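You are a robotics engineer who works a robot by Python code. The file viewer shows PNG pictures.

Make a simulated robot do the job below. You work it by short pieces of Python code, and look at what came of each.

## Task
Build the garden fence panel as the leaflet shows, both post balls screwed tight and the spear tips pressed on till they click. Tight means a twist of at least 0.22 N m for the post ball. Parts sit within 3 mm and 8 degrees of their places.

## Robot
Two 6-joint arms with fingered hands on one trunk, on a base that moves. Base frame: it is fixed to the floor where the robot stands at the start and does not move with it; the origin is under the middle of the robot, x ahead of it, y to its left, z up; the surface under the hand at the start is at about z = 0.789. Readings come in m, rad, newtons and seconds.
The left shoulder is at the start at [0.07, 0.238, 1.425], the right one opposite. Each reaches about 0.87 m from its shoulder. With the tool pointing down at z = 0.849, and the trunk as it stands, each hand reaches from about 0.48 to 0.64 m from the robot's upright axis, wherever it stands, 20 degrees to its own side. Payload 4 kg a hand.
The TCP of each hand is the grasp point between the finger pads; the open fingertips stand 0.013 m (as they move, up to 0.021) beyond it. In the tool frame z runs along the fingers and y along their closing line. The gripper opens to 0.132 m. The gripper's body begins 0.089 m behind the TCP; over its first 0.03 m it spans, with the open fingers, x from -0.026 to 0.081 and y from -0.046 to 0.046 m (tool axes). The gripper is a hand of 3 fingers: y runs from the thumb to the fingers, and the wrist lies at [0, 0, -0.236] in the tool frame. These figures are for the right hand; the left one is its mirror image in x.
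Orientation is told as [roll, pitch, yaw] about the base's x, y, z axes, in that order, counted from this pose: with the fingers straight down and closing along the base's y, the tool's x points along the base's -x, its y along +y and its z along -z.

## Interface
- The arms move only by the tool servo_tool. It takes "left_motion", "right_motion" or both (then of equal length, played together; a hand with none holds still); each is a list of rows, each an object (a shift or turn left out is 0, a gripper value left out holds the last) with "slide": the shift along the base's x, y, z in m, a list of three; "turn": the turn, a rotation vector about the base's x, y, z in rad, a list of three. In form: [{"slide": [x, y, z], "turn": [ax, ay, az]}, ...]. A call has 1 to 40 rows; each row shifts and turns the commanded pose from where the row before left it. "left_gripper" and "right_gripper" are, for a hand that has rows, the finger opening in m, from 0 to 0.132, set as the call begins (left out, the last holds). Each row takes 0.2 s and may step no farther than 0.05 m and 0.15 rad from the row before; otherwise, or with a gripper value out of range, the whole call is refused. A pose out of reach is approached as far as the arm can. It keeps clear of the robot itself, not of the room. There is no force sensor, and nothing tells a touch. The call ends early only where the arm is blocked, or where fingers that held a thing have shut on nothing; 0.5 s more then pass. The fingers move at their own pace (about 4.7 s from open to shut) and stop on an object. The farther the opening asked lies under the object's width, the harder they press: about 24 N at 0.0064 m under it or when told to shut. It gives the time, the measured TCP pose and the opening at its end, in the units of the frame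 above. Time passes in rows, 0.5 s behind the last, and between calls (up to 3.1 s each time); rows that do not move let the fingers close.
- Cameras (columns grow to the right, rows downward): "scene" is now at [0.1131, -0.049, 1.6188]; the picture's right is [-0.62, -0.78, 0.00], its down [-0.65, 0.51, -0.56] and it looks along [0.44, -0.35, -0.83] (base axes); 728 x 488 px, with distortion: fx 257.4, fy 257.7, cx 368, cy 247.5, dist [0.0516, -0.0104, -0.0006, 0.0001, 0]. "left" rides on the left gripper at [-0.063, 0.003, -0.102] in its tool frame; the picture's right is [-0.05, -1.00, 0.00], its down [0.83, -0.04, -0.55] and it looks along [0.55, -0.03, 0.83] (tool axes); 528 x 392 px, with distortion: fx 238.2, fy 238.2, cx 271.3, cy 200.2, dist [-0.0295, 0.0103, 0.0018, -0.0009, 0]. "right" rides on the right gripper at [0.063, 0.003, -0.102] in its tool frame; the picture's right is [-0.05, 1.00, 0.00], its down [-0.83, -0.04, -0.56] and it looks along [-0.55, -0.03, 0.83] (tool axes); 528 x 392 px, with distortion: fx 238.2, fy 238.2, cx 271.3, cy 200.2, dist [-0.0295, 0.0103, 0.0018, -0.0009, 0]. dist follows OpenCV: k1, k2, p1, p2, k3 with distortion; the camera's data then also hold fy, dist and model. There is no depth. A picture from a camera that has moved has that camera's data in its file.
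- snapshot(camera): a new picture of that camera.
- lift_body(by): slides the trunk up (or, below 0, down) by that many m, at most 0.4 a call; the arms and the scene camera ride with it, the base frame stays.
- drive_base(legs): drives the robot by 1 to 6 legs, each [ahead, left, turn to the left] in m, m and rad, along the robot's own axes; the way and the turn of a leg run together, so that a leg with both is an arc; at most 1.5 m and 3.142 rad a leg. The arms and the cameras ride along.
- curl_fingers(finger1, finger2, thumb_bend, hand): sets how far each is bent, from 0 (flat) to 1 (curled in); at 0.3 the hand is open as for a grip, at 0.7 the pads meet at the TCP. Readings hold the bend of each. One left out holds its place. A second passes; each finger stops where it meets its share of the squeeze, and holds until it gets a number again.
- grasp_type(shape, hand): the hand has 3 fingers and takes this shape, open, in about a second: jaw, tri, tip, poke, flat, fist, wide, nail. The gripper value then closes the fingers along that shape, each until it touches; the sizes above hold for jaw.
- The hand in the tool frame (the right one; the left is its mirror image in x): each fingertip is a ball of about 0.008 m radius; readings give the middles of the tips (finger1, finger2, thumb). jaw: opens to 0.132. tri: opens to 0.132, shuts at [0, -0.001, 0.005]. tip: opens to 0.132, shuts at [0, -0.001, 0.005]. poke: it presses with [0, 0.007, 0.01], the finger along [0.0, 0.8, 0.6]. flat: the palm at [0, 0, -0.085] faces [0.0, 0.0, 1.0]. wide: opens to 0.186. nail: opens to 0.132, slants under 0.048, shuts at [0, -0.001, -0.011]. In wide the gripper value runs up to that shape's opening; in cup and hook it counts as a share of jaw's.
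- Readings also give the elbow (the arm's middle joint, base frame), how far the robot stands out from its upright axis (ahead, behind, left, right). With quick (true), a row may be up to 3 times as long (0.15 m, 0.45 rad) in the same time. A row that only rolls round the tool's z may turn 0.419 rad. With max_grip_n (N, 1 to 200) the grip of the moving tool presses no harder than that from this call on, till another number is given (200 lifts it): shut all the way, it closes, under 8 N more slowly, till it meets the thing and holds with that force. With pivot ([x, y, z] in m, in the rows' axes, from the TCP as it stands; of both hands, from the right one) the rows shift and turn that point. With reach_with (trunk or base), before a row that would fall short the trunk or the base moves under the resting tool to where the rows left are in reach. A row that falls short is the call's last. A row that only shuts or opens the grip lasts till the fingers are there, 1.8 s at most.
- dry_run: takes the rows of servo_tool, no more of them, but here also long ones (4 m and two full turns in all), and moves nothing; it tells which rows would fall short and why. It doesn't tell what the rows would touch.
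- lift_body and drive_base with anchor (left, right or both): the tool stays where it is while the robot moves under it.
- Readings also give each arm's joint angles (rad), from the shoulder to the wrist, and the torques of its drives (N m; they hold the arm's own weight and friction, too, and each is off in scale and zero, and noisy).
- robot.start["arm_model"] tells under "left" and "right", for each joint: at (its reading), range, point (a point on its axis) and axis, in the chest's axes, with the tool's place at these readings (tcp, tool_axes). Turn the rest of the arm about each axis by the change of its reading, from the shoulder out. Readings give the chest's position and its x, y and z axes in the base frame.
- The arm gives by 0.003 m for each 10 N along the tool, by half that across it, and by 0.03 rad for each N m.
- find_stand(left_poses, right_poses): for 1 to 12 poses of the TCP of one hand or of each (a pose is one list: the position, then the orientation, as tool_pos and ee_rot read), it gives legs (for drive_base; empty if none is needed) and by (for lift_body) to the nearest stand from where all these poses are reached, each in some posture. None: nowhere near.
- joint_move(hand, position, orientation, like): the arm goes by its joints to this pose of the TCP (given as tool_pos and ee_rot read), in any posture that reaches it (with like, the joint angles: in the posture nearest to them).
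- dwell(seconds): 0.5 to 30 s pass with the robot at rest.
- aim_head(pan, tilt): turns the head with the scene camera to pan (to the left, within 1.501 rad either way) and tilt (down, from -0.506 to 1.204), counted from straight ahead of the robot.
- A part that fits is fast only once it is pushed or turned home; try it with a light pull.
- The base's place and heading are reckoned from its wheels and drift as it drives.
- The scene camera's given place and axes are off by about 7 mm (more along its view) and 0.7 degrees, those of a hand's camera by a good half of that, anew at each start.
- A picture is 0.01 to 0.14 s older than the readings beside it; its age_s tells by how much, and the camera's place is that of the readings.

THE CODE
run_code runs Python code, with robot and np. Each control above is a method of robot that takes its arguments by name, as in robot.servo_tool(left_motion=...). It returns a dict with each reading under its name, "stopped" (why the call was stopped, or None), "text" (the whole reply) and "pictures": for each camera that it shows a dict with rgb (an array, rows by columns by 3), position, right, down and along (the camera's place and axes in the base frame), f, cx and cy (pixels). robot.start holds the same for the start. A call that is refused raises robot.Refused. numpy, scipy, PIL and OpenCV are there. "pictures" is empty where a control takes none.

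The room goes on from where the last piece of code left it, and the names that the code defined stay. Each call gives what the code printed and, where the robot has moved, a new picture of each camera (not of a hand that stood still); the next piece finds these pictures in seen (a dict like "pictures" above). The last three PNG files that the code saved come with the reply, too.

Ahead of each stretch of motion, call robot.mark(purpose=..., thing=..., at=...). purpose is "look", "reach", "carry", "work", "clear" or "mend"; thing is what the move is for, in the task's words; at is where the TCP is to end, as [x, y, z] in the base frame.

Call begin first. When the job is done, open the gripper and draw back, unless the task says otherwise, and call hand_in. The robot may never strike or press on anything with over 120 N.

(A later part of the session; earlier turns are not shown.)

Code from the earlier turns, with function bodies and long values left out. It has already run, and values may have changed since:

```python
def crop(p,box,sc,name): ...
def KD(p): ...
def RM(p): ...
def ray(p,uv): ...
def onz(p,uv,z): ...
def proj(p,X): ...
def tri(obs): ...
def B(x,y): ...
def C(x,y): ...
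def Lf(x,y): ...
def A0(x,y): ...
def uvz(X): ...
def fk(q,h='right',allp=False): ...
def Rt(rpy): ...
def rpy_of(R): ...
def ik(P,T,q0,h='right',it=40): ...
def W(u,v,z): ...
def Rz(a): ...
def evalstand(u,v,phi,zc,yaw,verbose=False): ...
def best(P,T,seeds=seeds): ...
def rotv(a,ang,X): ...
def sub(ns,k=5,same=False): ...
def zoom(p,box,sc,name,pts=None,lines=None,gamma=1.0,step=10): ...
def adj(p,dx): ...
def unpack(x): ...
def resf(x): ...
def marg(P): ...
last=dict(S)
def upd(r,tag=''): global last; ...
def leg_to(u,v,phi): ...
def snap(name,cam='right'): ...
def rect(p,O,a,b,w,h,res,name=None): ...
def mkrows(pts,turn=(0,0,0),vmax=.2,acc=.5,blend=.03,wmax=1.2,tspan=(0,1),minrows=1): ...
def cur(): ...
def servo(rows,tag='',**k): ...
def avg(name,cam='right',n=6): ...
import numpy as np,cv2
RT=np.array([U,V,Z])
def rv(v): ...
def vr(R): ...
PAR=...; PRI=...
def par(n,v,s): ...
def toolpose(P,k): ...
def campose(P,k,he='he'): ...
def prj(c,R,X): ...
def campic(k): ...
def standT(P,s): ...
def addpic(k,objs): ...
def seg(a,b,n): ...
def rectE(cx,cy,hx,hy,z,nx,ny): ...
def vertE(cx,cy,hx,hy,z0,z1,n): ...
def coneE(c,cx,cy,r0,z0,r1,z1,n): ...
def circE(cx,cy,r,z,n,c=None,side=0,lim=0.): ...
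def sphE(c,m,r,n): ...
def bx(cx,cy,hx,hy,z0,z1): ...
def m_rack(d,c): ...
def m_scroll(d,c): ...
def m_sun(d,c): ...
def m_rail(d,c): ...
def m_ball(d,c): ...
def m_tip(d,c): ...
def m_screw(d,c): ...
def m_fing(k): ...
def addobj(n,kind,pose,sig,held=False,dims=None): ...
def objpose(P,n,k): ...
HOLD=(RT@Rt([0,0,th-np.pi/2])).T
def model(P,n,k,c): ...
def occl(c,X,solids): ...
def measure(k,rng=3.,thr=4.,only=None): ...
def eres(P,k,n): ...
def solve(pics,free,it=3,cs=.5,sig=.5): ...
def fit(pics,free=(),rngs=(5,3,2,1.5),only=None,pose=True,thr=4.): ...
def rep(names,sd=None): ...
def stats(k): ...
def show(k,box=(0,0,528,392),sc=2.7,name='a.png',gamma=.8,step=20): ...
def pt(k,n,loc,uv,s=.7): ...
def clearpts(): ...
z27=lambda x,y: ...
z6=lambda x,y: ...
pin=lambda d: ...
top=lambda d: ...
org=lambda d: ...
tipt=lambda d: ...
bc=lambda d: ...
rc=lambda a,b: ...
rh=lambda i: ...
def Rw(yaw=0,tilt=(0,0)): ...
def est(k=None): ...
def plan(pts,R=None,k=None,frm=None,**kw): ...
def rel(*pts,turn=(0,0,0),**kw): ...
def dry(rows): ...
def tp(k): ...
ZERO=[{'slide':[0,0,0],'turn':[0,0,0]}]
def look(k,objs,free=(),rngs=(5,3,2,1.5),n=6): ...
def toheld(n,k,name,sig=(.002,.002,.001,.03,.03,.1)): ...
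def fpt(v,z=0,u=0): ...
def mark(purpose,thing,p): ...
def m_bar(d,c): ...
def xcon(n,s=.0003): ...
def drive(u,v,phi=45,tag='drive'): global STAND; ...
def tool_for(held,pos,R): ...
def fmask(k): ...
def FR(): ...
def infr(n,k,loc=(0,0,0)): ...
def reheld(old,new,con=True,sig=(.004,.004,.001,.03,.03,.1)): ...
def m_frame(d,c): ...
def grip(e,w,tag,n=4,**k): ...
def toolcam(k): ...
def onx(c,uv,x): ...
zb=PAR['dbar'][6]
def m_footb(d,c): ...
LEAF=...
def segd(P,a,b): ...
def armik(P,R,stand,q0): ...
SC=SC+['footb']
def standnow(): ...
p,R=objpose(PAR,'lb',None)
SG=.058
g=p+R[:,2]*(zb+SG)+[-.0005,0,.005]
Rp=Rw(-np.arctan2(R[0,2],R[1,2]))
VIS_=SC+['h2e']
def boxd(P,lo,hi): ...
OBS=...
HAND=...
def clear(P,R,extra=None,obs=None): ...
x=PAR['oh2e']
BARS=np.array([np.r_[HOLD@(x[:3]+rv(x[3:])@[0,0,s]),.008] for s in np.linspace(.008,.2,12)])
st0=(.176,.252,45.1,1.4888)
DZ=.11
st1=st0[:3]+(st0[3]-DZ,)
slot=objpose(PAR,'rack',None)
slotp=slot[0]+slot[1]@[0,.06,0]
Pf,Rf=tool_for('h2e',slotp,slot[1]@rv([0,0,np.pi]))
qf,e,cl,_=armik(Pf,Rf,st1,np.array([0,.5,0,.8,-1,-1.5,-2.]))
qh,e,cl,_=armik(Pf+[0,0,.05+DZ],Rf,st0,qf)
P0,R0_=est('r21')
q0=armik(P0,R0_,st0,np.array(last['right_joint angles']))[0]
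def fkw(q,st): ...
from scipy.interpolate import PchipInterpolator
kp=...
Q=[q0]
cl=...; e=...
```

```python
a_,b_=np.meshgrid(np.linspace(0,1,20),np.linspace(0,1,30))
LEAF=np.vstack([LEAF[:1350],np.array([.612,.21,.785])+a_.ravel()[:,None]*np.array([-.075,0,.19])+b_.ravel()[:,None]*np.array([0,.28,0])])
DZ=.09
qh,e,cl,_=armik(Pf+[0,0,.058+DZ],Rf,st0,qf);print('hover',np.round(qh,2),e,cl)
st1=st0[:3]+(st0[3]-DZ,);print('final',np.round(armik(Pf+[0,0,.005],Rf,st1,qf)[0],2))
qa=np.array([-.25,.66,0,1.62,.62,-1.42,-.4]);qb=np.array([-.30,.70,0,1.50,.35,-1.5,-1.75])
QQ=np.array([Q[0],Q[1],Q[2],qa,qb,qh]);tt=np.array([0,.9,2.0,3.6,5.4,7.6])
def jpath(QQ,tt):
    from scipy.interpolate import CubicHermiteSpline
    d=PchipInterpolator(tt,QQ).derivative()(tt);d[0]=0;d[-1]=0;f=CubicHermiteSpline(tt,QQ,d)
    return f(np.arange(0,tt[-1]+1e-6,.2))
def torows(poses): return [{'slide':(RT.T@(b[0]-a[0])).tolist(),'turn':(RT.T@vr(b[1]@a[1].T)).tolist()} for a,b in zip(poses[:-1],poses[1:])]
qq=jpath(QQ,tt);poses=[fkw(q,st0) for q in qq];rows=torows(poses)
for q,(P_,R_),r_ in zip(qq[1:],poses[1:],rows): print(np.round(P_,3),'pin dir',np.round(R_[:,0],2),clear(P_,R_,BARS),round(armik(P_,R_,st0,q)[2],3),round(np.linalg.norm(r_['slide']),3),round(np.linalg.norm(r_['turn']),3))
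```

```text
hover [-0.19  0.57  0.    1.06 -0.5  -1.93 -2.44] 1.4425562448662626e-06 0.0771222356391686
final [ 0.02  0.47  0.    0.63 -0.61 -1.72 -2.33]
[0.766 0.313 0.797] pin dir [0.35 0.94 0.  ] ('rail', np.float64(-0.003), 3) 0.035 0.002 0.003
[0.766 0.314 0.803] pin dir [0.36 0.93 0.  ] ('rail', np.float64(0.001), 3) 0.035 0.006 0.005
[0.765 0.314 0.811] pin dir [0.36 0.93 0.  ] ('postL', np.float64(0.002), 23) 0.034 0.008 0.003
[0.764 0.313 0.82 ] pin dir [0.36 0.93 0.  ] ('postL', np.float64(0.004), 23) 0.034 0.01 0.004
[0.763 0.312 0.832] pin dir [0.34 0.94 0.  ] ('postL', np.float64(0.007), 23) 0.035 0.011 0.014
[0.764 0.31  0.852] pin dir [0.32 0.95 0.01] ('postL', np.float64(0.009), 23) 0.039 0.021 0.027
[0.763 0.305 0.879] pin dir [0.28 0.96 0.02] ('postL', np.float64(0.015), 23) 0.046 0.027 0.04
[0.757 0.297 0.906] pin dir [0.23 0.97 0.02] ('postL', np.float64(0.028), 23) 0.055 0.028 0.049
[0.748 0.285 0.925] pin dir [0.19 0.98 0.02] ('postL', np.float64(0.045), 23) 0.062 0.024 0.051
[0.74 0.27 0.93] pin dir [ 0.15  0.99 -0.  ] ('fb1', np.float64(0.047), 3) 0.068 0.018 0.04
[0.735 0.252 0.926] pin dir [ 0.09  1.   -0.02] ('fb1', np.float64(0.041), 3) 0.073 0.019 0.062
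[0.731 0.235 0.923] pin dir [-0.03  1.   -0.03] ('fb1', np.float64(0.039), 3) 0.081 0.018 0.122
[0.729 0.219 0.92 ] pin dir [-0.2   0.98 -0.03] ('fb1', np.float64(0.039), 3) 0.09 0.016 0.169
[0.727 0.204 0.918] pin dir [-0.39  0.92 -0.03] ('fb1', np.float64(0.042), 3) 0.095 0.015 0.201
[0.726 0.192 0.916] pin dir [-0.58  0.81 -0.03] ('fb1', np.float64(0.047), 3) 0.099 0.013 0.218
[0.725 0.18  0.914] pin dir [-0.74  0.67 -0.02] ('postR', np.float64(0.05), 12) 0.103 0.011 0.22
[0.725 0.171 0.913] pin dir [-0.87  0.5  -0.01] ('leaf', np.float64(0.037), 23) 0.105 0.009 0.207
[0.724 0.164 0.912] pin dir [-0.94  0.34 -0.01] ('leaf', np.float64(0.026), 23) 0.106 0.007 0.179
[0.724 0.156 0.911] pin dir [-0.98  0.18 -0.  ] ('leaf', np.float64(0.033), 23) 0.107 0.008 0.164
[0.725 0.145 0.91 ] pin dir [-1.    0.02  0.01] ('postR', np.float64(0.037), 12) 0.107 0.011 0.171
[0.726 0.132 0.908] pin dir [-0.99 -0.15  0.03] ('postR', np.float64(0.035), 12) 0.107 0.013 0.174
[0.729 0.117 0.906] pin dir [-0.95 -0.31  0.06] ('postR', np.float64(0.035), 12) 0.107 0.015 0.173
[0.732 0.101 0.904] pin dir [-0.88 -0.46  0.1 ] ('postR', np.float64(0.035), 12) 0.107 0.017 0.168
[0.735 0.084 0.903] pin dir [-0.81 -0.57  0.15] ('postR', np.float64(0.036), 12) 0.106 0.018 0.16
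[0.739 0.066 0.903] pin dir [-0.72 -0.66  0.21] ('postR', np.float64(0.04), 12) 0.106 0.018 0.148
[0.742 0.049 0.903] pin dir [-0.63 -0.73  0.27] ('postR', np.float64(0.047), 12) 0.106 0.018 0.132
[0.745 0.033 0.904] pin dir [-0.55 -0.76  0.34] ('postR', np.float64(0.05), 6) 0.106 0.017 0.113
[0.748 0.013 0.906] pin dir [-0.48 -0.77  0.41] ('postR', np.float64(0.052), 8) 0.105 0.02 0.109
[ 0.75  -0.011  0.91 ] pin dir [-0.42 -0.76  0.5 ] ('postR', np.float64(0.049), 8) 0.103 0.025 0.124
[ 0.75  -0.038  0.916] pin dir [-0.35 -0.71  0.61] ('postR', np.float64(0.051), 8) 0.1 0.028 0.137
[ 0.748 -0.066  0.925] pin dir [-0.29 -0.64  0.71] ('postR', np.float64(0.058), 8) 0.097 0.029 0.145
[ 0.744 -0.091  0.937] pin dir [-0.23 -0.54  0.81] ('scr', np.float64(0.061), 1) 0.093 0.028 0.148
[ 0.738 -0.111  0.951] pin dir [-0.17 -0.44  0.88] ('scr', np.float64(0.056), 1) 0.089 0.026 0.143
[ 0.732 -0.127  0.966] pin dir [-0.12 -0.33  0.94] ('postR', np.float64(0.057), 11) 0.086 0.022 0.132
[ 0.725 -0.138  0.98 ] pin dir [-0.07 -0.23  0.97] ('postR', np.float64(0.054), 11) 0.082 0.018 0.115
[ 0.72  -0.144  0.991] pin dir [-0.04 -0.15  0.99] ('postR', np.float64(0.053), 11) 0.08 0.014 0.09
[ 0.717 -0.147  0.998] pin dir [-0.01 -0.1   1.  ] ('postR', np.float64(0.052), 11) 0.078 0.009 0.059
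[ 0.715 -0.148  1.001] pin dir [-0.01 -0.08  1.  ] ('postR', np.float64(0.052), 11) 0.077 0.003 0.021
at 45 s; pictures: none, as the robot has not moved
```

```python
mark('mend','fallen second bar to the rack',Pf)
r=servo(rel([-.002,-.001,.01],[-.009,-.005,.032],vmax=.045),'lift fallen');print(r['right_fingertips'])
reheld('h2e','h2f',False,(.003,.001,.003,.05,.05,.05));look('r22',SC+['h2f'],['oh2f'],rngs=(4,3,2,1.5));show('r22',(150,0,400,300),4)
```

```text
[23]lift fallen t=46.1 stop=None uvz=[0.7536 0.3063 0.8294] rot=[ 0.001  0.001 -2.312] w=0.0069 base=[0.1699 0.2518],44.99 chest z=1.4888
    q=[0.218, 0.265, 0.0, 1.009, 0.274, -1.243, 1.0] tq=[9.02, 5.86, 0.18, 6.03, -0.01, -0.1, -0.02] bend=[0.68, 0.68, 0.68]
[[0.0111, 0.0106, 0.0049], [-0.0117, 0.0113, 0.0055], [0.0001, -0.0121, 0.0048]]
r22 tcp [755.8 307.9 828.3] rot [   1.5    0.8 -359. ] rd [ 0.8  0.1 -1.4  0.5  1.   0.4 -1.1 -0.1  1.5  1.1 -0.8 -0.5]
r22 {'frame': (133, 0.28), 'fb1': (24, 0.09), 'footb': (18, 0.14), 'h2f': (142, 0.07)}
oh2f [   -0.4   -62.7    -6.  -1522.1    52.8    45.1] +- [0.1 0.7 0.7 7.2 3.3 3.5]
at 46 s; pictures: scene, right, a.png
```

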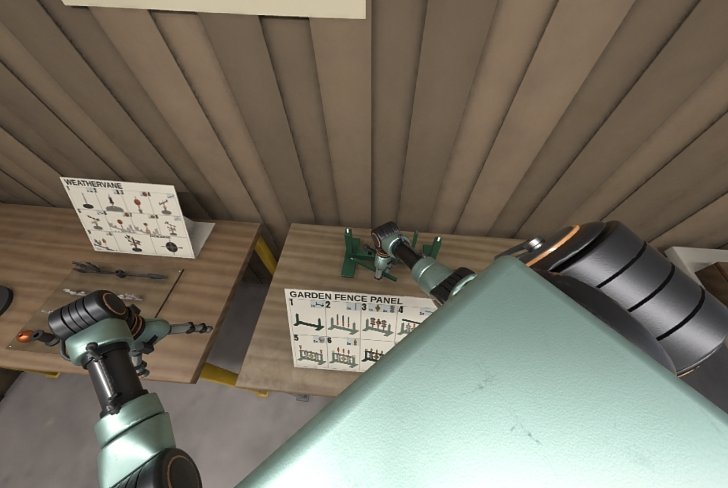

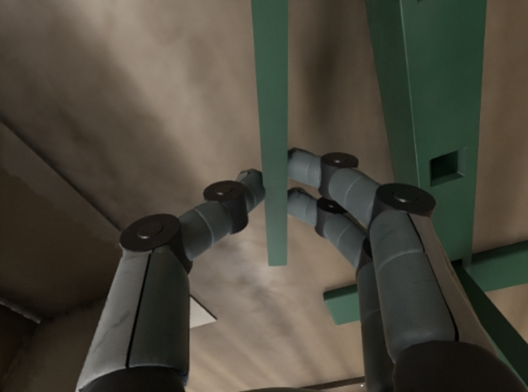

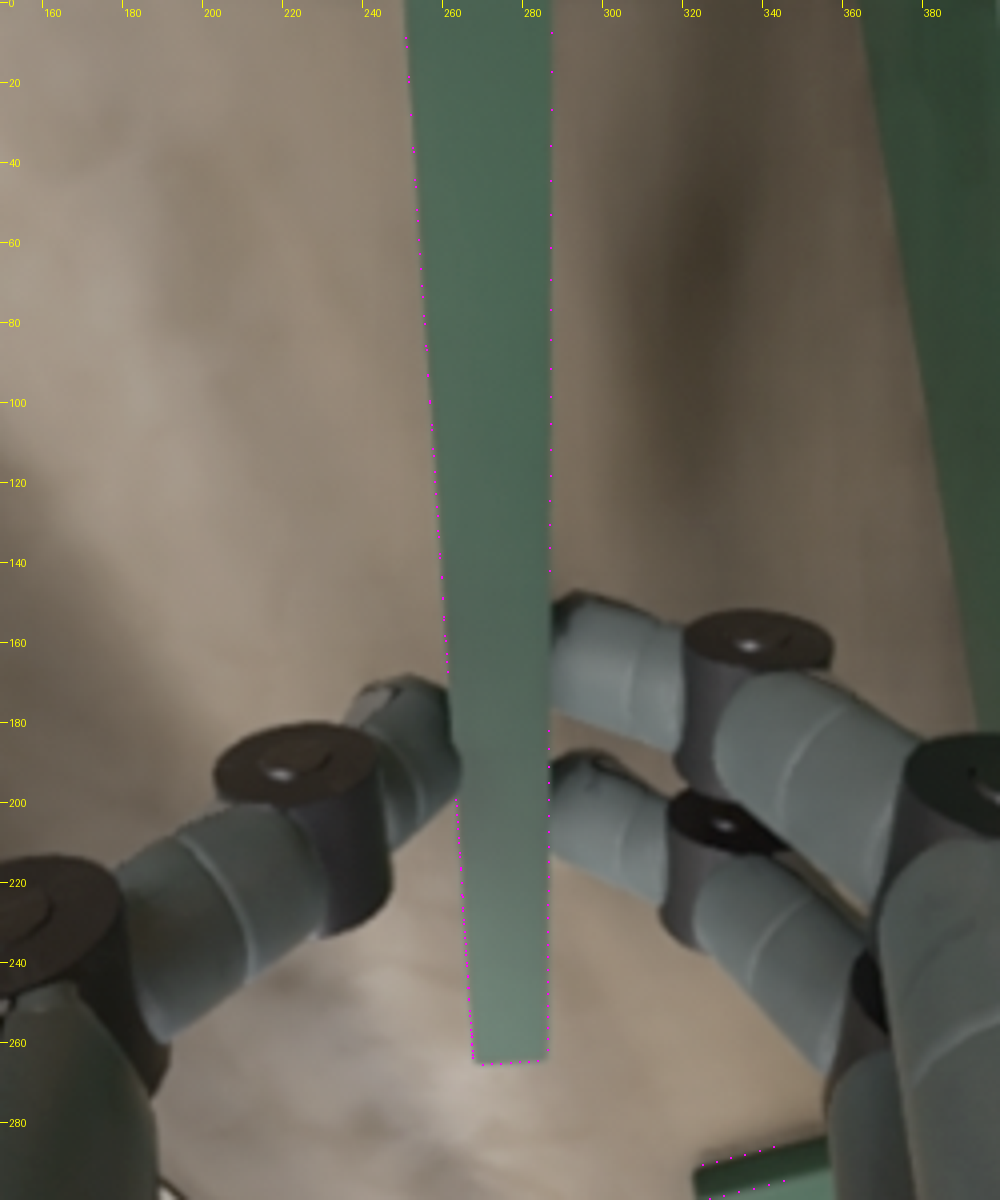

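```python
P0,R0_=est('r22');q0=armik(P0,R0_,st0,np.array(last['right_joint angles']))[0]
q1_=armik(np.array([.73,.26,.915]),Rw(.0),st0,q0)[0]
qa=np.array([-.25,.66,0,1.60,.25,-1.5,-.55]);qb=np.array([-.26,.66,0,1.35,-.35,-1.75,-1.7])
QQ=np.array([q0,q1_,qa,qb,qh]);tt=np.array([0,1.0,2.4,3.7,5.0])
qq=jpath(QQ,tt);poses=[fkw(q,st0) for q in qq];rows=torows(poses)
for q,(P_,R_),r_ in zip(qq[1:],poses[1:],rows): print(np.round(P_,3),'pin dir',np.round(R_[:,0],2),round(R_[2,2],2),clear(P_,R_,BARS),round(armik(P_,R_,st0,q)[2],3),round(np.linalg.norm(r_['slide']),3),round(np.linalg.norm(r_['turn']),3))
print(sum(-R_[2,2]*.2 for _,R_ in poses[1:]))
print(robot.dry_run(right_motion=rows)['text'])
```

```text
[0.756 0.307 0.837] pin dir [0.33 0.94 0.01] -1.0 ('postL', np.float64(0.014), 23) 0.033 0.009 0.02
[0.755 0.302 0.859] pin dir [0.28 0.96 0.02] -1.0 ('postL', np.float64(0.023), 23) 0.038 0.022 0.057
[0.747 0.294 0.886] pin dir [0.2  0.98 0.03] -1.0 ('postL', np.float64(0.042), 23) 0.046 0.029 0.089
[0.737 0.28  0.908] pin dir [0.09 1.   0.03] -1.0 ('fb1', np.float64(0.058), 3) 0.056 0.028 0.105
[0.73  0.26  0.915] pin dir [0. 1. 0.] -1.0 ('fb1', np.float64(0.052), 3) 0.065 0.022 0.097
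[0.731 0.233 0.912] pin dir [-0.11  0.99 -0.05] -1.0 ('fb1', np.float64(0.041), 3) 0.072 0.027 0.12
[0.735 0.202 0.911] pin dir [-0.27  0.96 -0.11] -0.99 ('fb1', np.float64(0.033), 3) 0.082 0.031 0.179
[0.742 0.171 0.912] pin dir [-0.46  0.87 -0.18] -0.98 ('fb1', np.float64(0.031), 3) 0.088 0.032 0.221
[0.75  0.142 0.915] pin dir [-0.65  0.72 -0.24] -0.97 ('postR', np.float64(0.031), 12) 0.094 0.03 0.246
[0.759 0.118 0.92 ] pin dir [-0.81  0.53 -0.27] -0.95 ('postR', np.float64(0.026), 12) 0.1 0.027 0.254
[0.767 0.099 0.925] pin dir [-0.91  0.31 -0.27] -0.93 ('postR', np.float64(0.025), 1) 0.104 0.021 0.243
[0.774 0.088 0.929] pin dir [-0.96  0.11 -0.25] -0.91 ('postR', np.float64(0.024), 1) 0.105 0.014 0.213
[0.781 0.073 0.933] pin dir [-0.98 -0.08 -0.2 ] -0.88 ('postR', np.float64(0.024), 1) 0.104 0.017 0.201
[0.789 0.044 0.939] pin dir [-0.96 -0.26 -0.13] -0.82 ('postR', np.float64(0.029), 3) 0.102 0.03 0.223
[0.796 0.009 0.95 ] pin dir [-0.92 -0.39  0.  ] -0.73 ('postR', np.float64(0.039), 5) 0.1 0.038 0.237
[ 0.799 -0.027  0.965] pin dir [-0.87 -0.46  0.17] -0.62 ('postR', np.float64(0.055), 5) 0.098 0.039 0.239
[ 0.799 -0.06   0.981] pin dir [-0.81 -0.47  0.35] -0.5 ('postR', np.float64(0.055), 8) 0.097 0.036 0.227
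[ 0.795 -0.086  0.995] pin dir [-0.74 -0.43  0.52] -0.4 ('postR', np.float64(0.059), 8) 0.097 0.03 0.202
[ 0.787 -0.105  1.003] pin dir [-0.66 -0.38  0.65] -0.33 ('postR', np.float64(0.066), 8) 0.097 0.022 0.174
[ 0.775 -0.12   1.006] pin dir [-0.54 -0.31  0.78] -0.27 ('postR', np.float64(0.068), 11) 0.096 0.02 0.184
[ 0.76  -0.133  1.006] pin dir [-0.41 -0.23  0.88] -0.21 ('postR', np.float64(0.061), 11) 0.092 0.019 0.188
[ 0.744 -0.141  1.005] pin dir [-0.26 -0.16  0.95] -0.16 ('postR', np.float64(0.056), 11) 0.087 0.018 0.176
[ 0.73  -0.146  1.003] pin dir [-0.13 -0.11  0.98] -0.12 ('postR', np.float64(0.053), 11) 0.083 0.015 0.148
[ 0.719 -0.148  1.002] pin dir [-0.04 -0.09  1.  ] -0.09 ('postR', np.float64(0.052), 11) 0.079 0.011 0.102
[ 0.715 -0.148  1.001] pin dir [-0.01 -0.08  1.  ] -0.08 ('postR', np.float64(0.052), 11) 0.077 0.004 0.038
3.3856091142847444
every row is in reach
right fingertips at the last pose, as now bent (base frame): [[0.598, -0.402, 1.011], [0.599, -0.4, 0.988], [0.62, -0.41, 1.0]]
at 46 s; pictures: scene
```

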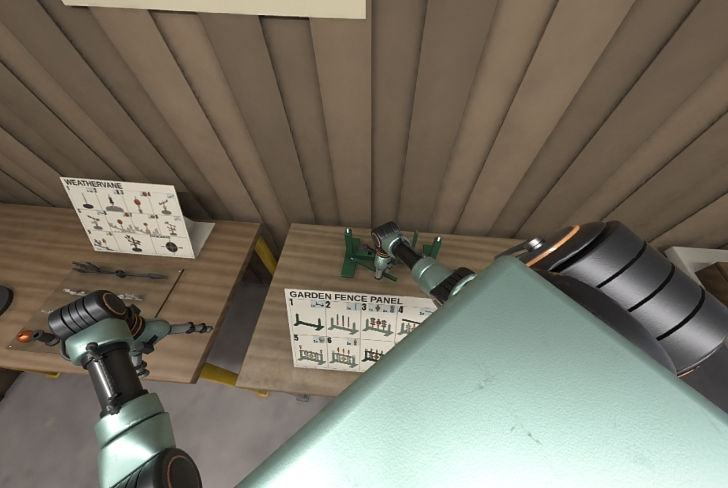

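```python
from scipy.interpolate import CubicHermiteSpline
def jposes(QQ,tt,st,off=None,vs=.045,ws=.143,ramp=2.5):
    d=PchipInterpolator(tt,QQ).derivative()(tt);f=CubicHermiteSpline(tt,QQ,d)
    def at(t):
        P_,R_=fkw(f(t),st);return (P_+(off(t) if off else 0),R_)
    ts=np.linspace(0,tt[-1],400);ps=[at(t) for t in ts]
    c=np.r_[0,np.cumsum([max(np.linalg.norm(b[0]-a[0])/vs,np.linalg.norm(vr(b[1]@a[1].T))/ws) for a,b in zip(ps[:-1],ps[1:])])]
    for n in range(1,80):
        i=np.arange(n)+.5;w=np.minimum(1,np.minimum(i,n-i)/ramp)
        if w.sum()>=c[-1]:break
    T=np.interp(np.r_[0,np.cumsum(w)]/w.sum()*c[-1],c,ts);return [at(t) for t in T],f(T)
poses,qq=jposes(QQ,tt,st0,lambda t:np.array([-.014,0,0])*np.exp(-((t-2.3)/.9)**2));rows=torows(poses)
cls=[clear(P_,R_,BARS) for P_,R_ in poses];print(len(rows),[(a,float(b)) for a,b,c in cls],max(np.linalg.norm(r_['turn']) for r_ in rows))
assert min(c[1] for c in cls[3:])>.022 and dry(rows)
r=servo(rows,'upright fallen');print(r['right_fingertips'])
reheld('h2f','h2g',False,(.003,.001,.006,.15,.1,.1));look('r23',SC+['h2g'],['oh2g'],rngs=(6,4,3,2,1.5));show('r23')
```

```text
33 [('postL', 0.012), ('postL', 0.014), ('postL', 0.023), ('postL', 0.053), ('fb1', 0.057), ('fb1', 0.045), ('fb1', 0.039), ('fb1', 0.038), ('fb1', 0.038), ('fb1', 0.04), ('postR', 0.04), ('postR', 0.036), ('postR', 0.033), ('postR', 0.032), ('postR', 0.03), ('postR', 0.027), ('postR', 0.029), ('postR', 0.037), ('postR', 0.039), ('postR', 0.043), ('postR', 0.047), ('postR', 0.054), ('postR', 0.056), ('postR', 0.056), ('postR', 0.058), ('postR', 0.063), ('postR', 0.069), ('postR', 0.069), ('postR', 0.064), ('postR', 0.059), ('postR', 0.056), ('postR', 0.053), ('postR', 0.052), ('postR', 0.052)] 0.13904553677285436
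[24]upright fallen t=53.2 stop=None uvz=[ 0.7157 -0.1493  1.0015] rot=[0.    1.494 1.146] w=0.0065 base=[0.1699 0.2518],44.99 chest z=1.4889
    q=[-0.183, 0.569, 0.0, 1.056, -0.504, -1.932, -2.449] tq=[1.98, 11.08, 0.41, 2.54, -0.84, -0.75, -0.04] bend=[0.68, 0.68, 0.68]
[[0.0111, 0.0106, 0.0049], [-0.0117, 0.0113, 0.0055], [0.0001, -0.0121, 0.0048]]
r23 tcp [ 718.5 -149.5 1000.4] rot [  48.4 2110.1 2279.6] rd [ 0.   0.3 -1.4  0.2 -0.5  0.1 -0.  -0.4 -0.2  0.4 -1.  -0.1]
r23 {'rack': (181, 0.12), 'scr2': (16, 0.22), 'rail': (143, 0.1), 'ball2': (3, 0.49), 'tip1': (19, 0.42), 'h2g': (141, 0.08)}
oh2g [   -0.3   -63.3    -8.7 -1491.8    51.3    48.7] +- [0.1 0.7 0.7 7.3 3.3 3.5]
at 53 s; pictures: scene, right, a.png
```

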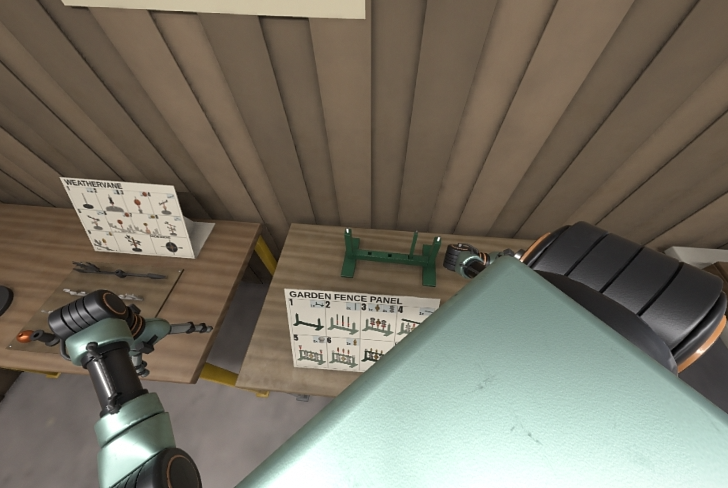

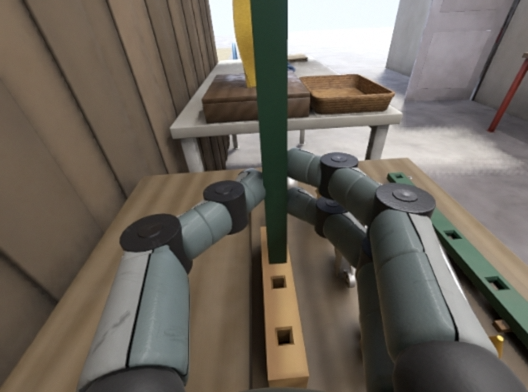

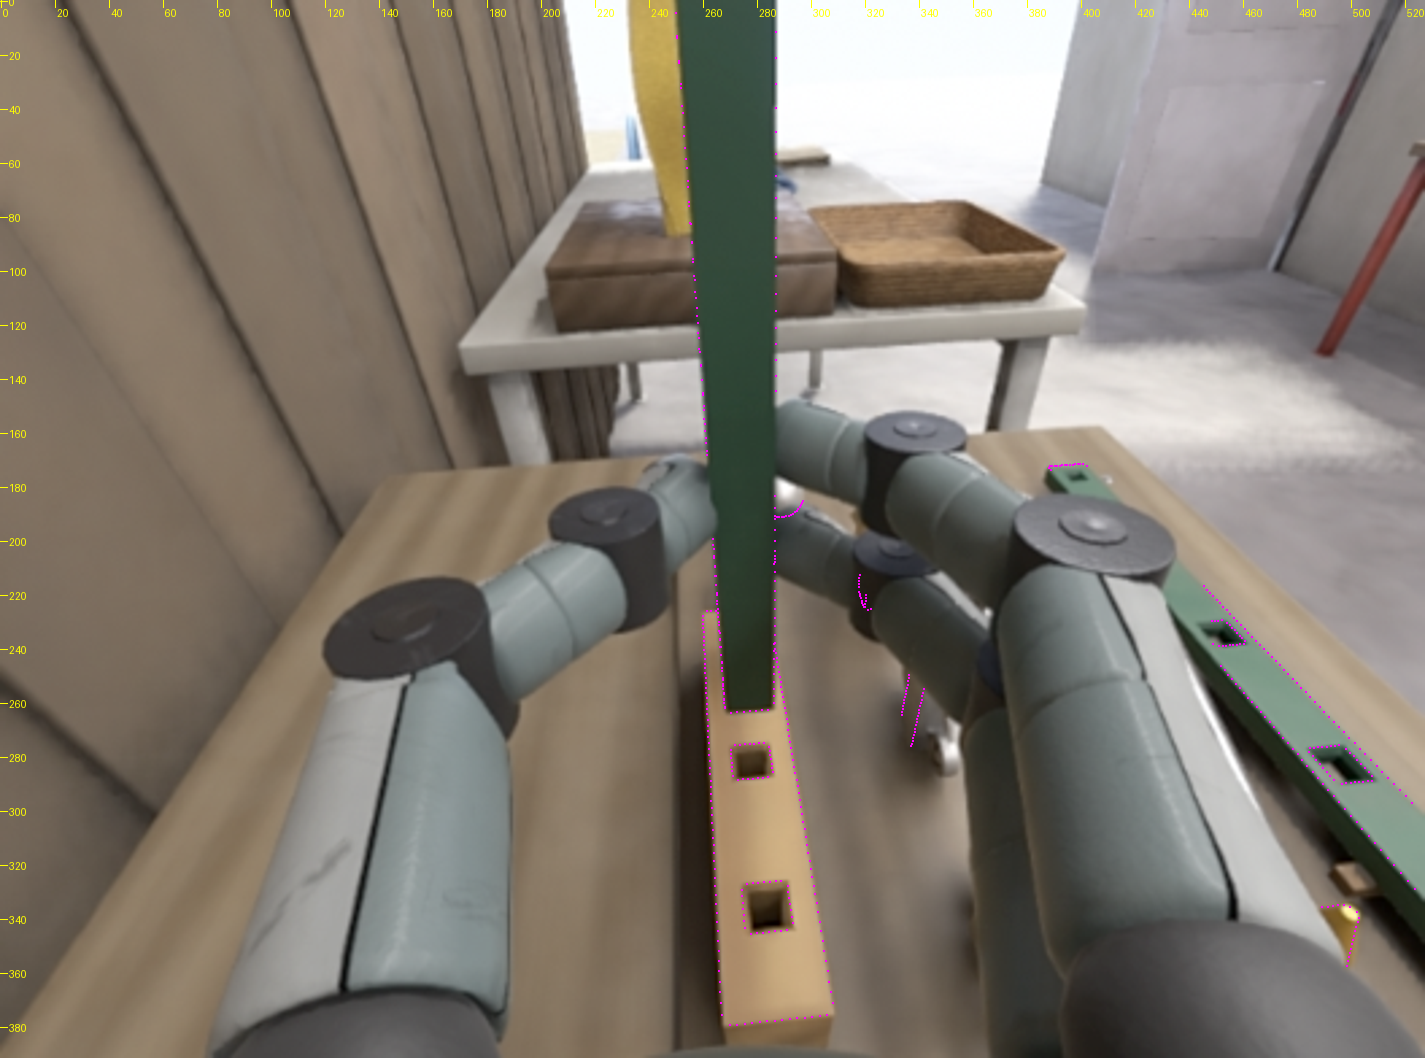

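```python
upd(robot.lift_body(by=-DZ),'trunk down')
reheld('h2g','h2h',False,(.003,.0005,.001,.05,.05,.05));PRI['oh2h'][0][1]=-.0629;PRI['oh2h'][0][2]=-.0082
look('r24',SC+['h2h'],['oh2h'],rngs=(5,3,2,1.5))
def inrack(n,k):
    p,R=objpose(PAR,n,k);x=slot[1].T@(p+R[:,2]*zb-slotp);a=vr((slot[1]@rv([0,0,np.pi])).T@R);print('foot in slot mm',np.round(x*1000,1),np.round(a*1000,1));return x
inrack('h2h','r24');show('r24',(170,120,400,392),4.4)
```

```text
[25]trunk down t=54.9 stop=None uvz=[ 0.7157 -0.1486  0.9116] rot=[-0.015  1.494  1.13 ] w=0.0065 base=[0.1699 0.2518],44.99 chest z=1.4
    q=[-0.185, 0.569, 0.0, 1.058, -0.504, -1.932, -2.449] tq=[2.31, 10.9, 0.22, 2.61, -0.93, -0.64, -0.03] bend=[0.68, 0.68, 0.68]
r24 tcp [ 718.6 -149.6  911. ] rot [  46.8 2108.6 2278.9] rd [-0.1 -0.1 -0.7  0.4 -0.8  0.6  0.2  0.2  0.5  0.5 -1.5 -0.5]
r24 {'rack': (122, 0.2), 'scr1': (78, 0.31), 'scr2': (74, 0.32), 'sun': (77, 0.29), 'rail': (131, 0.14), 'ball2': (13, 1.06), 'tip1': (14, 0.38), 'h2h': (139, 0.09)}
oh2h [   -0.3   -63.1    -8.5 -1492.8    50.9    48.5] +- [0.1 0.4 0.4 5.8 3.3 3.5]
foot in slot mm [ 3.7 -2.2 63.4] [ 0.1  6.6 -4.1]
at 55 s; pictures: scene, right, left, a.png
```

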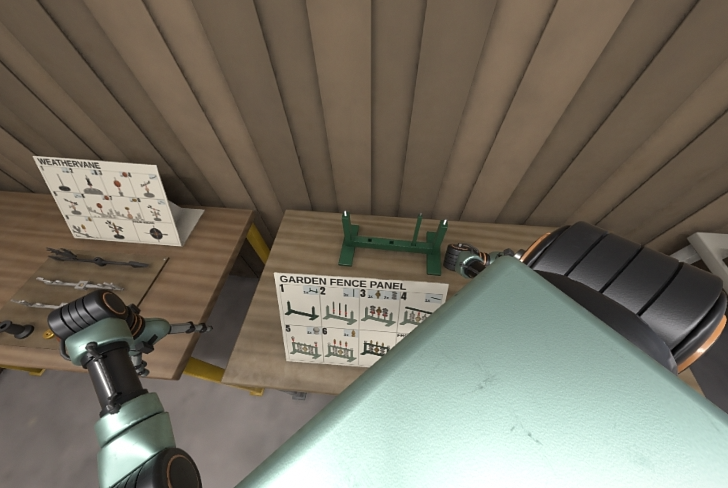

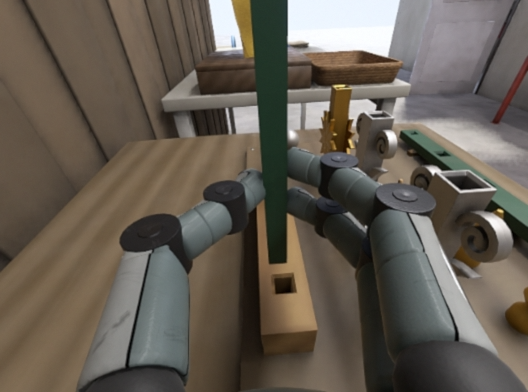

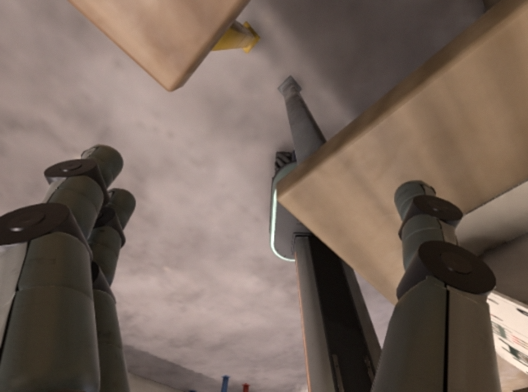

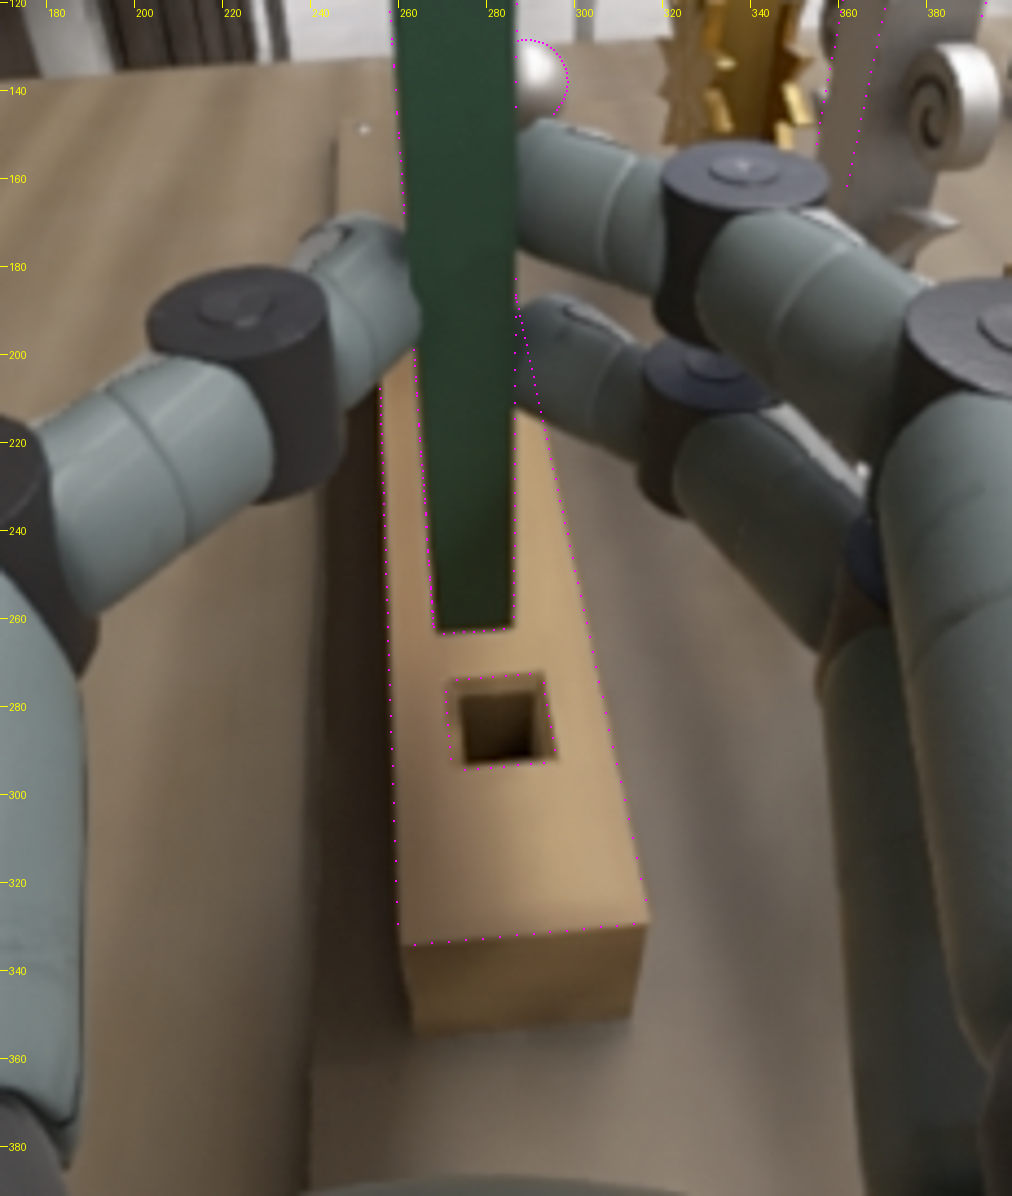

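```python
p,R=tool_for('h2h',slotp+[0,0,.034+.004-zb],slot[1]@rv([0,0,np.pi]))
rows=plan([p+[0,0,.008],p],R,'r24',vmax=.05,blend=.004);assert dry(rows);servo(rows,'over slot')
look('r25',SC+['h2h'],rngs=(4,3,2,1.5));x=inrack('h2h','r25');show('r25',(170,120,400,392),4.4)
if np.abs(x[:2]).max()<.0015:
    rows=rel([-x[0],-x[1],-.003],[-x[0],-x[1],.009-x[2]],vmax=.04,blend=.001);assert dry(rows);servo(rows,'into slot')
    reheld('h2h','h2i',False,(.003,.003,.003,.05,.05,.05));look('r26',SC+['h2i'],['oh2i'],rngs=(4,3,2,1.5));inrack('h2i','r26');show('r26',(170,120,400,392),4.4,'b.png')
```

```text
[26]over slot t=55.8 stop=None uvz=[ 0.7119 -0.1473  0.8848] rot=[0.02  1.498 1.174] w=0.0065 base=[0.1699 0.2518],44.99 chest z=1.4
    q=[-0.108, 0.511, 0.0, 0.902, -0.565, -1.852, -2.405] tq=[2.31, 10.23, 0.21, 3.12, -0.76, -0.77, -0.03] bend=[0.68, 0.68, 0.68]
r25 tcp [ 715.3 -146.1  884.6] rot [  42.2 2118.6 2279.3] rd [ 0.4  0.4 -0.2  0.1 -0.9 -0.8 -0.5 -0.6 -0.3  0.  -0.8  0.8]
r25 {'rack': (105, 0.2), 'scr1': (97, 0.3), 'scr2': (86, 0.36), 'sun': (77, 0.34), 'rail': (17, 0.14), 'ball2': (13, 0.99), 'tip1': (6, 0.18), 'sw2': (3, 0.44), 'h2h': (134, 0.1)}
foot in slot mm [ 0.3  1.1 37. ] [4.5 4.  3.2]
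[27]into slot t=57.0 stop=None uvz=[ 0.7112 -0.1472  0.8572] rot=[0.024 1.496 1.177] w=0.0065 base=[0.1699 0.2518],44.99 chest z=1.3987
    q=[0.021, 0.466, 0.0, 0.637, -0.625, -1.723, -2.328] tq=[2.88, 10.22, 0.56, 2.85, -0.71, -0.89, -0.08] bend=[0.68, 0.68, 0.68]
r26 tcp [ 715.3 -148.   856. ] rot [  45.5 2120.5 2279.1] rd [ 0.2 -0.2 -1.5 -1.5  0.3 -0.1 -0.3  0.3  0.5  0.3 -0.   0.1]
r26 {'rack': (84, 0.31), 'scr1': (58, 0.28), 'scr2': (110, 0.28), 'sun': (111, 0.24), 'rail': (17, 0.61), 'ball2': (14, 0.3), 'sw2': (8, 0.45), 'h2i': (92, 0.07)}
oh2i [   -0.3   -63.     -9.4 -1485.7    51.8    49.4] +- [ 0.1  3.   1.5 14.   3.7  4. ]
foot in slot mm [ 0.2 -1.7  8.4] [12.5  1.3  3.8]
at 57 s; pictures: scene, right, a.png, b.png
```

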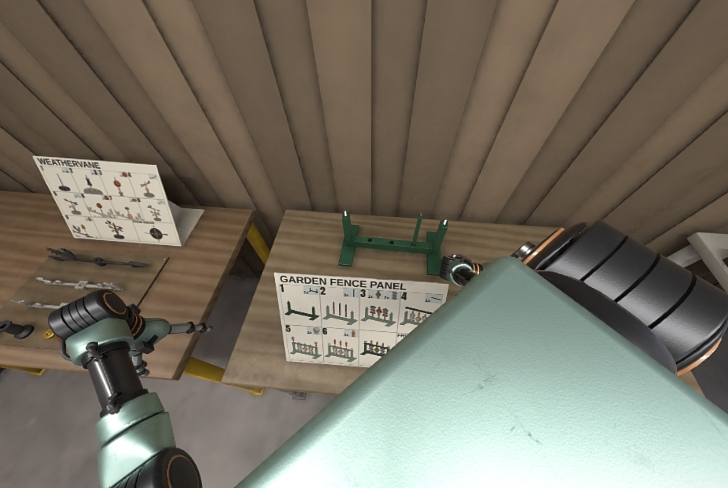

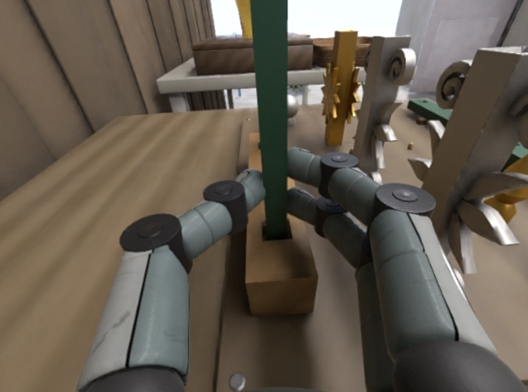

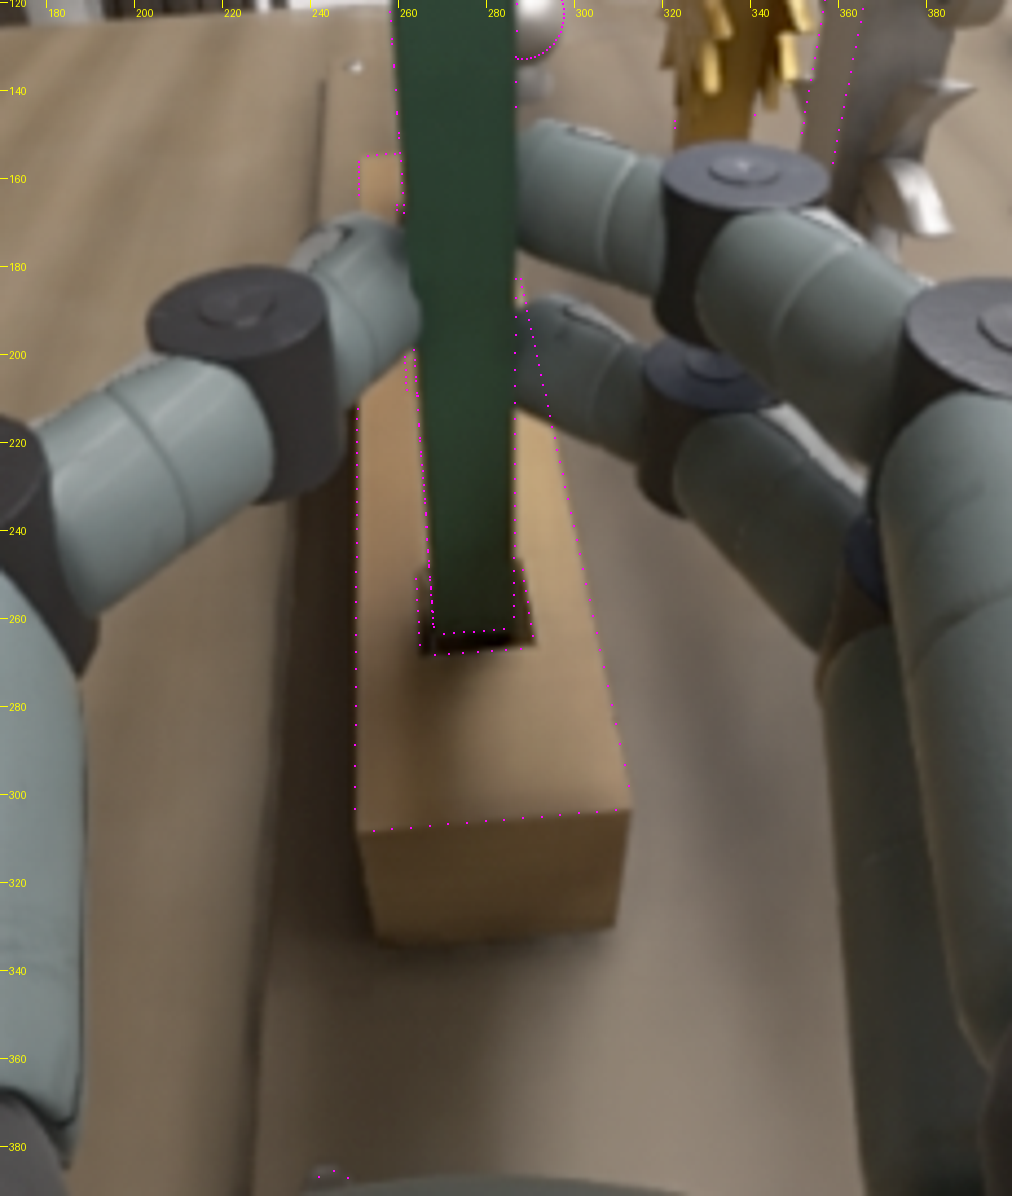

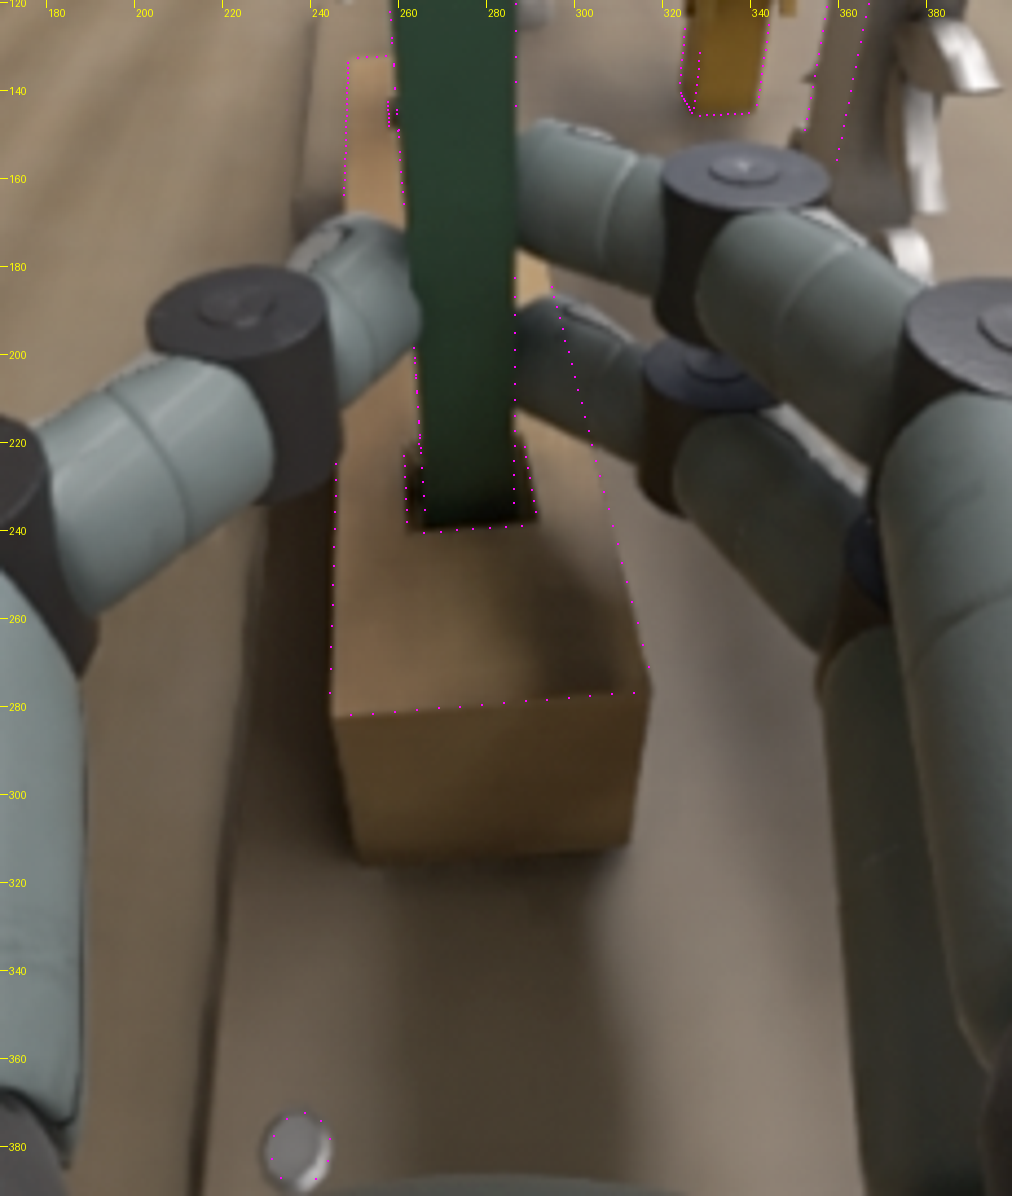

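```python
mark('mend','second bar, to regrip from above',[.7135,-.151,.957])
servo(ZERO,'open',right_gripper=.03)
upd(robot.lift_body(by=1.489-last['chest position'][2]),'trunk up')
addobj('bar2r','bar',np.r_[slotp[:2],0,0,0,.02],[.001,.001,1e-5,.03,.03,.1]);SC.append('bar2r')
look('r27',SC+['fing'],['obar2r'],rngs=(5,3,2,1.5))
OBS['bar2r']=([.708,-.158,0],[.722,-.144,.995])
P0,R0_=est('r27');q0=armik(P0,R0_,st0,np.array(last['right_joint angles']))[0]
q1_=armik(P0+[.002,.04,.008],R0_,st0,q0)[0]
qe,e,cl,_=armik(np.array([.785,.20,1.04]),Rw(.02),st0,np.array([-.1,.9,0,1.7,.9,-1.55,.9]));print(np.round(q0,2),np.round(q1_,2),np.round(qe,2),e)
qb=np.array([-.25,.66,0,1.35,-.2,-1.72,-1.5]);qa=np.array([-.27,.82,0,1.72,.45,-1.55,-.3])
poses,qq=jposes(np.array([q0,q1_,qb,qa,qe]),np.array([0,.5,2,3.3,4.8]),st0);rows=torows(poses)
for q,(P_,R_) in zip(qq,poses): print(np.round(P_,3),clear(P_,R_),round(armik(P_,R_,st0,q)[2],3))
print(len(rows),dry(rows))
```

```text
[28]open t=58.4 stop=None uvz=[ 0.7112 -0.1473  0.8574] rot=[0.018 1.498 1.172] w=0.0291 base=[0.1699 0.2518],44.99 chest z=1.3987
    q=[0.017, 0.466, 0.0, 0.644, -0.623, -1.724, -2.328] tq=[3.52, 9.92, 0.39, 2.34, -0.67, -0.73, -0.07] bend=[0.61, 0.61, 0.61]
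[29]trunk up t=60.1 stop=None uvz=[ 0.7123 -0.1468  0.9459] rot=[0.024 1.498 1.177] w=0.0292 base=[0.1699 0.2518],44.99 chest z=1.4894
    q=[0.019, 0.466, 0.0, 0.641, -0.625, -1.723, -2.328] tq=[2.96, 10.72, 0.23, 2.38, -0.54, -0.81, -0.13] bend=[0.61, 0.61, 0.61]
r27 tcp [ 715.2 -147.7  946.1] rot [  40.  2117.9 2279.9] rd [-0.  -0.8  0.3  0.4 -1.7  0.3  0.   1.1 -0.  -0.4 -1.3 -0.3]
r27 {'rack': (156, 0.13), 'bar3': (50, 0.27), 'scr1': (3, 0.13), 'scr2': (5, 0.73), 'sun': (79, 0.44), 'rail': (157, 0.09), 'ball2': (17, 0.29), 'tip1': (17, 0.47), 'tip2': (5, 0.44), 'bar2r': (217, 0.1), 'fing': (49, 0.34)}
obar2r [ 716.  -151.7   -0.    -5.9   -3.    29.2] +- [0.1 0.7 0.  4.3 0.6 4.7]
[ 0.03  0.47  0.    0.61 -0.63 -1.71 -2.32] [ 0.04  0.43  0.    0.71 -0.66 -1.81 -2.36] [-0.1   0.91  0.    1.75  0.9  -1.58  0.91] 2.674577529113355e-06
[ 0.715 -0.148  0.946] ('bar2r', np.float64(-0.015), 0) 0.049
[ 0.714 -0.139  0.948] ('bar2r', np.float64(-0.01), 0) 0.043
[ 0.713 -0.114  0.953] ('bar2r', np.float64(0.015), 0) 0.029
[ 0.732 -0.1    0.957] ('bar2r', np.float64(0.03), 0) 0.034
[ 0.74  -0.104  0.959] ('bar2r', np.float64(0.029), 0) 0.045
[ 0.746 -0.108  0.961] ('bar2r', np.float64(0.027), 1) 0.056
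[ 0.752 -0.11   0.964] ('bar2r', np.float64(0.026), 1) 0.066
[ 0.758 -0.109  0.966] ('bar2r', np.float64(0.029), 1) 0.076
[ 0.764 -0.105  0.968] ('bar2r', np.float64(0.037), 1) 0.084
[ 0.771 -0.096  0.969] ('bar2r', np.float64(0.05), 1) 0.091
[ 0.779 -0.082  0.971] ('postR', np.float64(0.055), 8) 0.098
[ 0.787 -0.065  0.972] ('postR', np.float64(0.056), 8) 0.105
[ 0.794 -0.046  0.972] ('postR', np.float64(0.061), 8) 0.112
[ 0.799 -0.025  0.972] ('postR', np.float64(0.055), 5) 0.119
[ 0.802 -0.004  0.972] ('postR', np.float64(0.047), 5) 0.125
[0.804 0.017 0.972] ('postR', np.float64(0.029), 3) 0.132
[0.804 0.038 0.974] ('postR', np.float64(0.014), 3) 0.138
[0.802 0.059 0.975] ('postR', np.float64(0.01), 3) 0.144
[0.798 0.077 0.977] ('postR', np.float64(0.002), 1) 0.15
[0.793 0.091 0.978] ('postR', np.float64(0.004), 1) 0.155
[0.787 0.1   0.979] ('postR', np.float64(0.007), 1) 0.16
[0.782 0.108 0.98 ] ('postR', np.float64(0.009), 1) 0.165
[0.778 0.118 0.983] ('postR', np.float64(0.011), 1) 0.17
[0.776 0.128 0.988] ('postR', np.float64(0.016), 1) 0.177
[0.776 0.14  0.994] ('postR', np.float64(0.022), 1) 0.183
[0.776 0.152 1.001] ('fb1', np.float64(0.023), 1) 0.191
[0.777 0.165 1.01 ] ('fb1', np.float64(0.019), 1) 0.197
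[0.78  0.177 1.02 ] ('fb1', np.float64(0.02), 1) 0.201
[0.782 0.19  1.031] ('fb1', np.float64(0.026), 1) 0.205
[0.784 0.198 1.038] ('fb1', np.float64(0.032), 1) 0.208
[0.785 0.2   1.04 ] ('fb1', np.float64(0.034), 1) 0.208
30 True
at 60 s; pictures: scene, right, left
```

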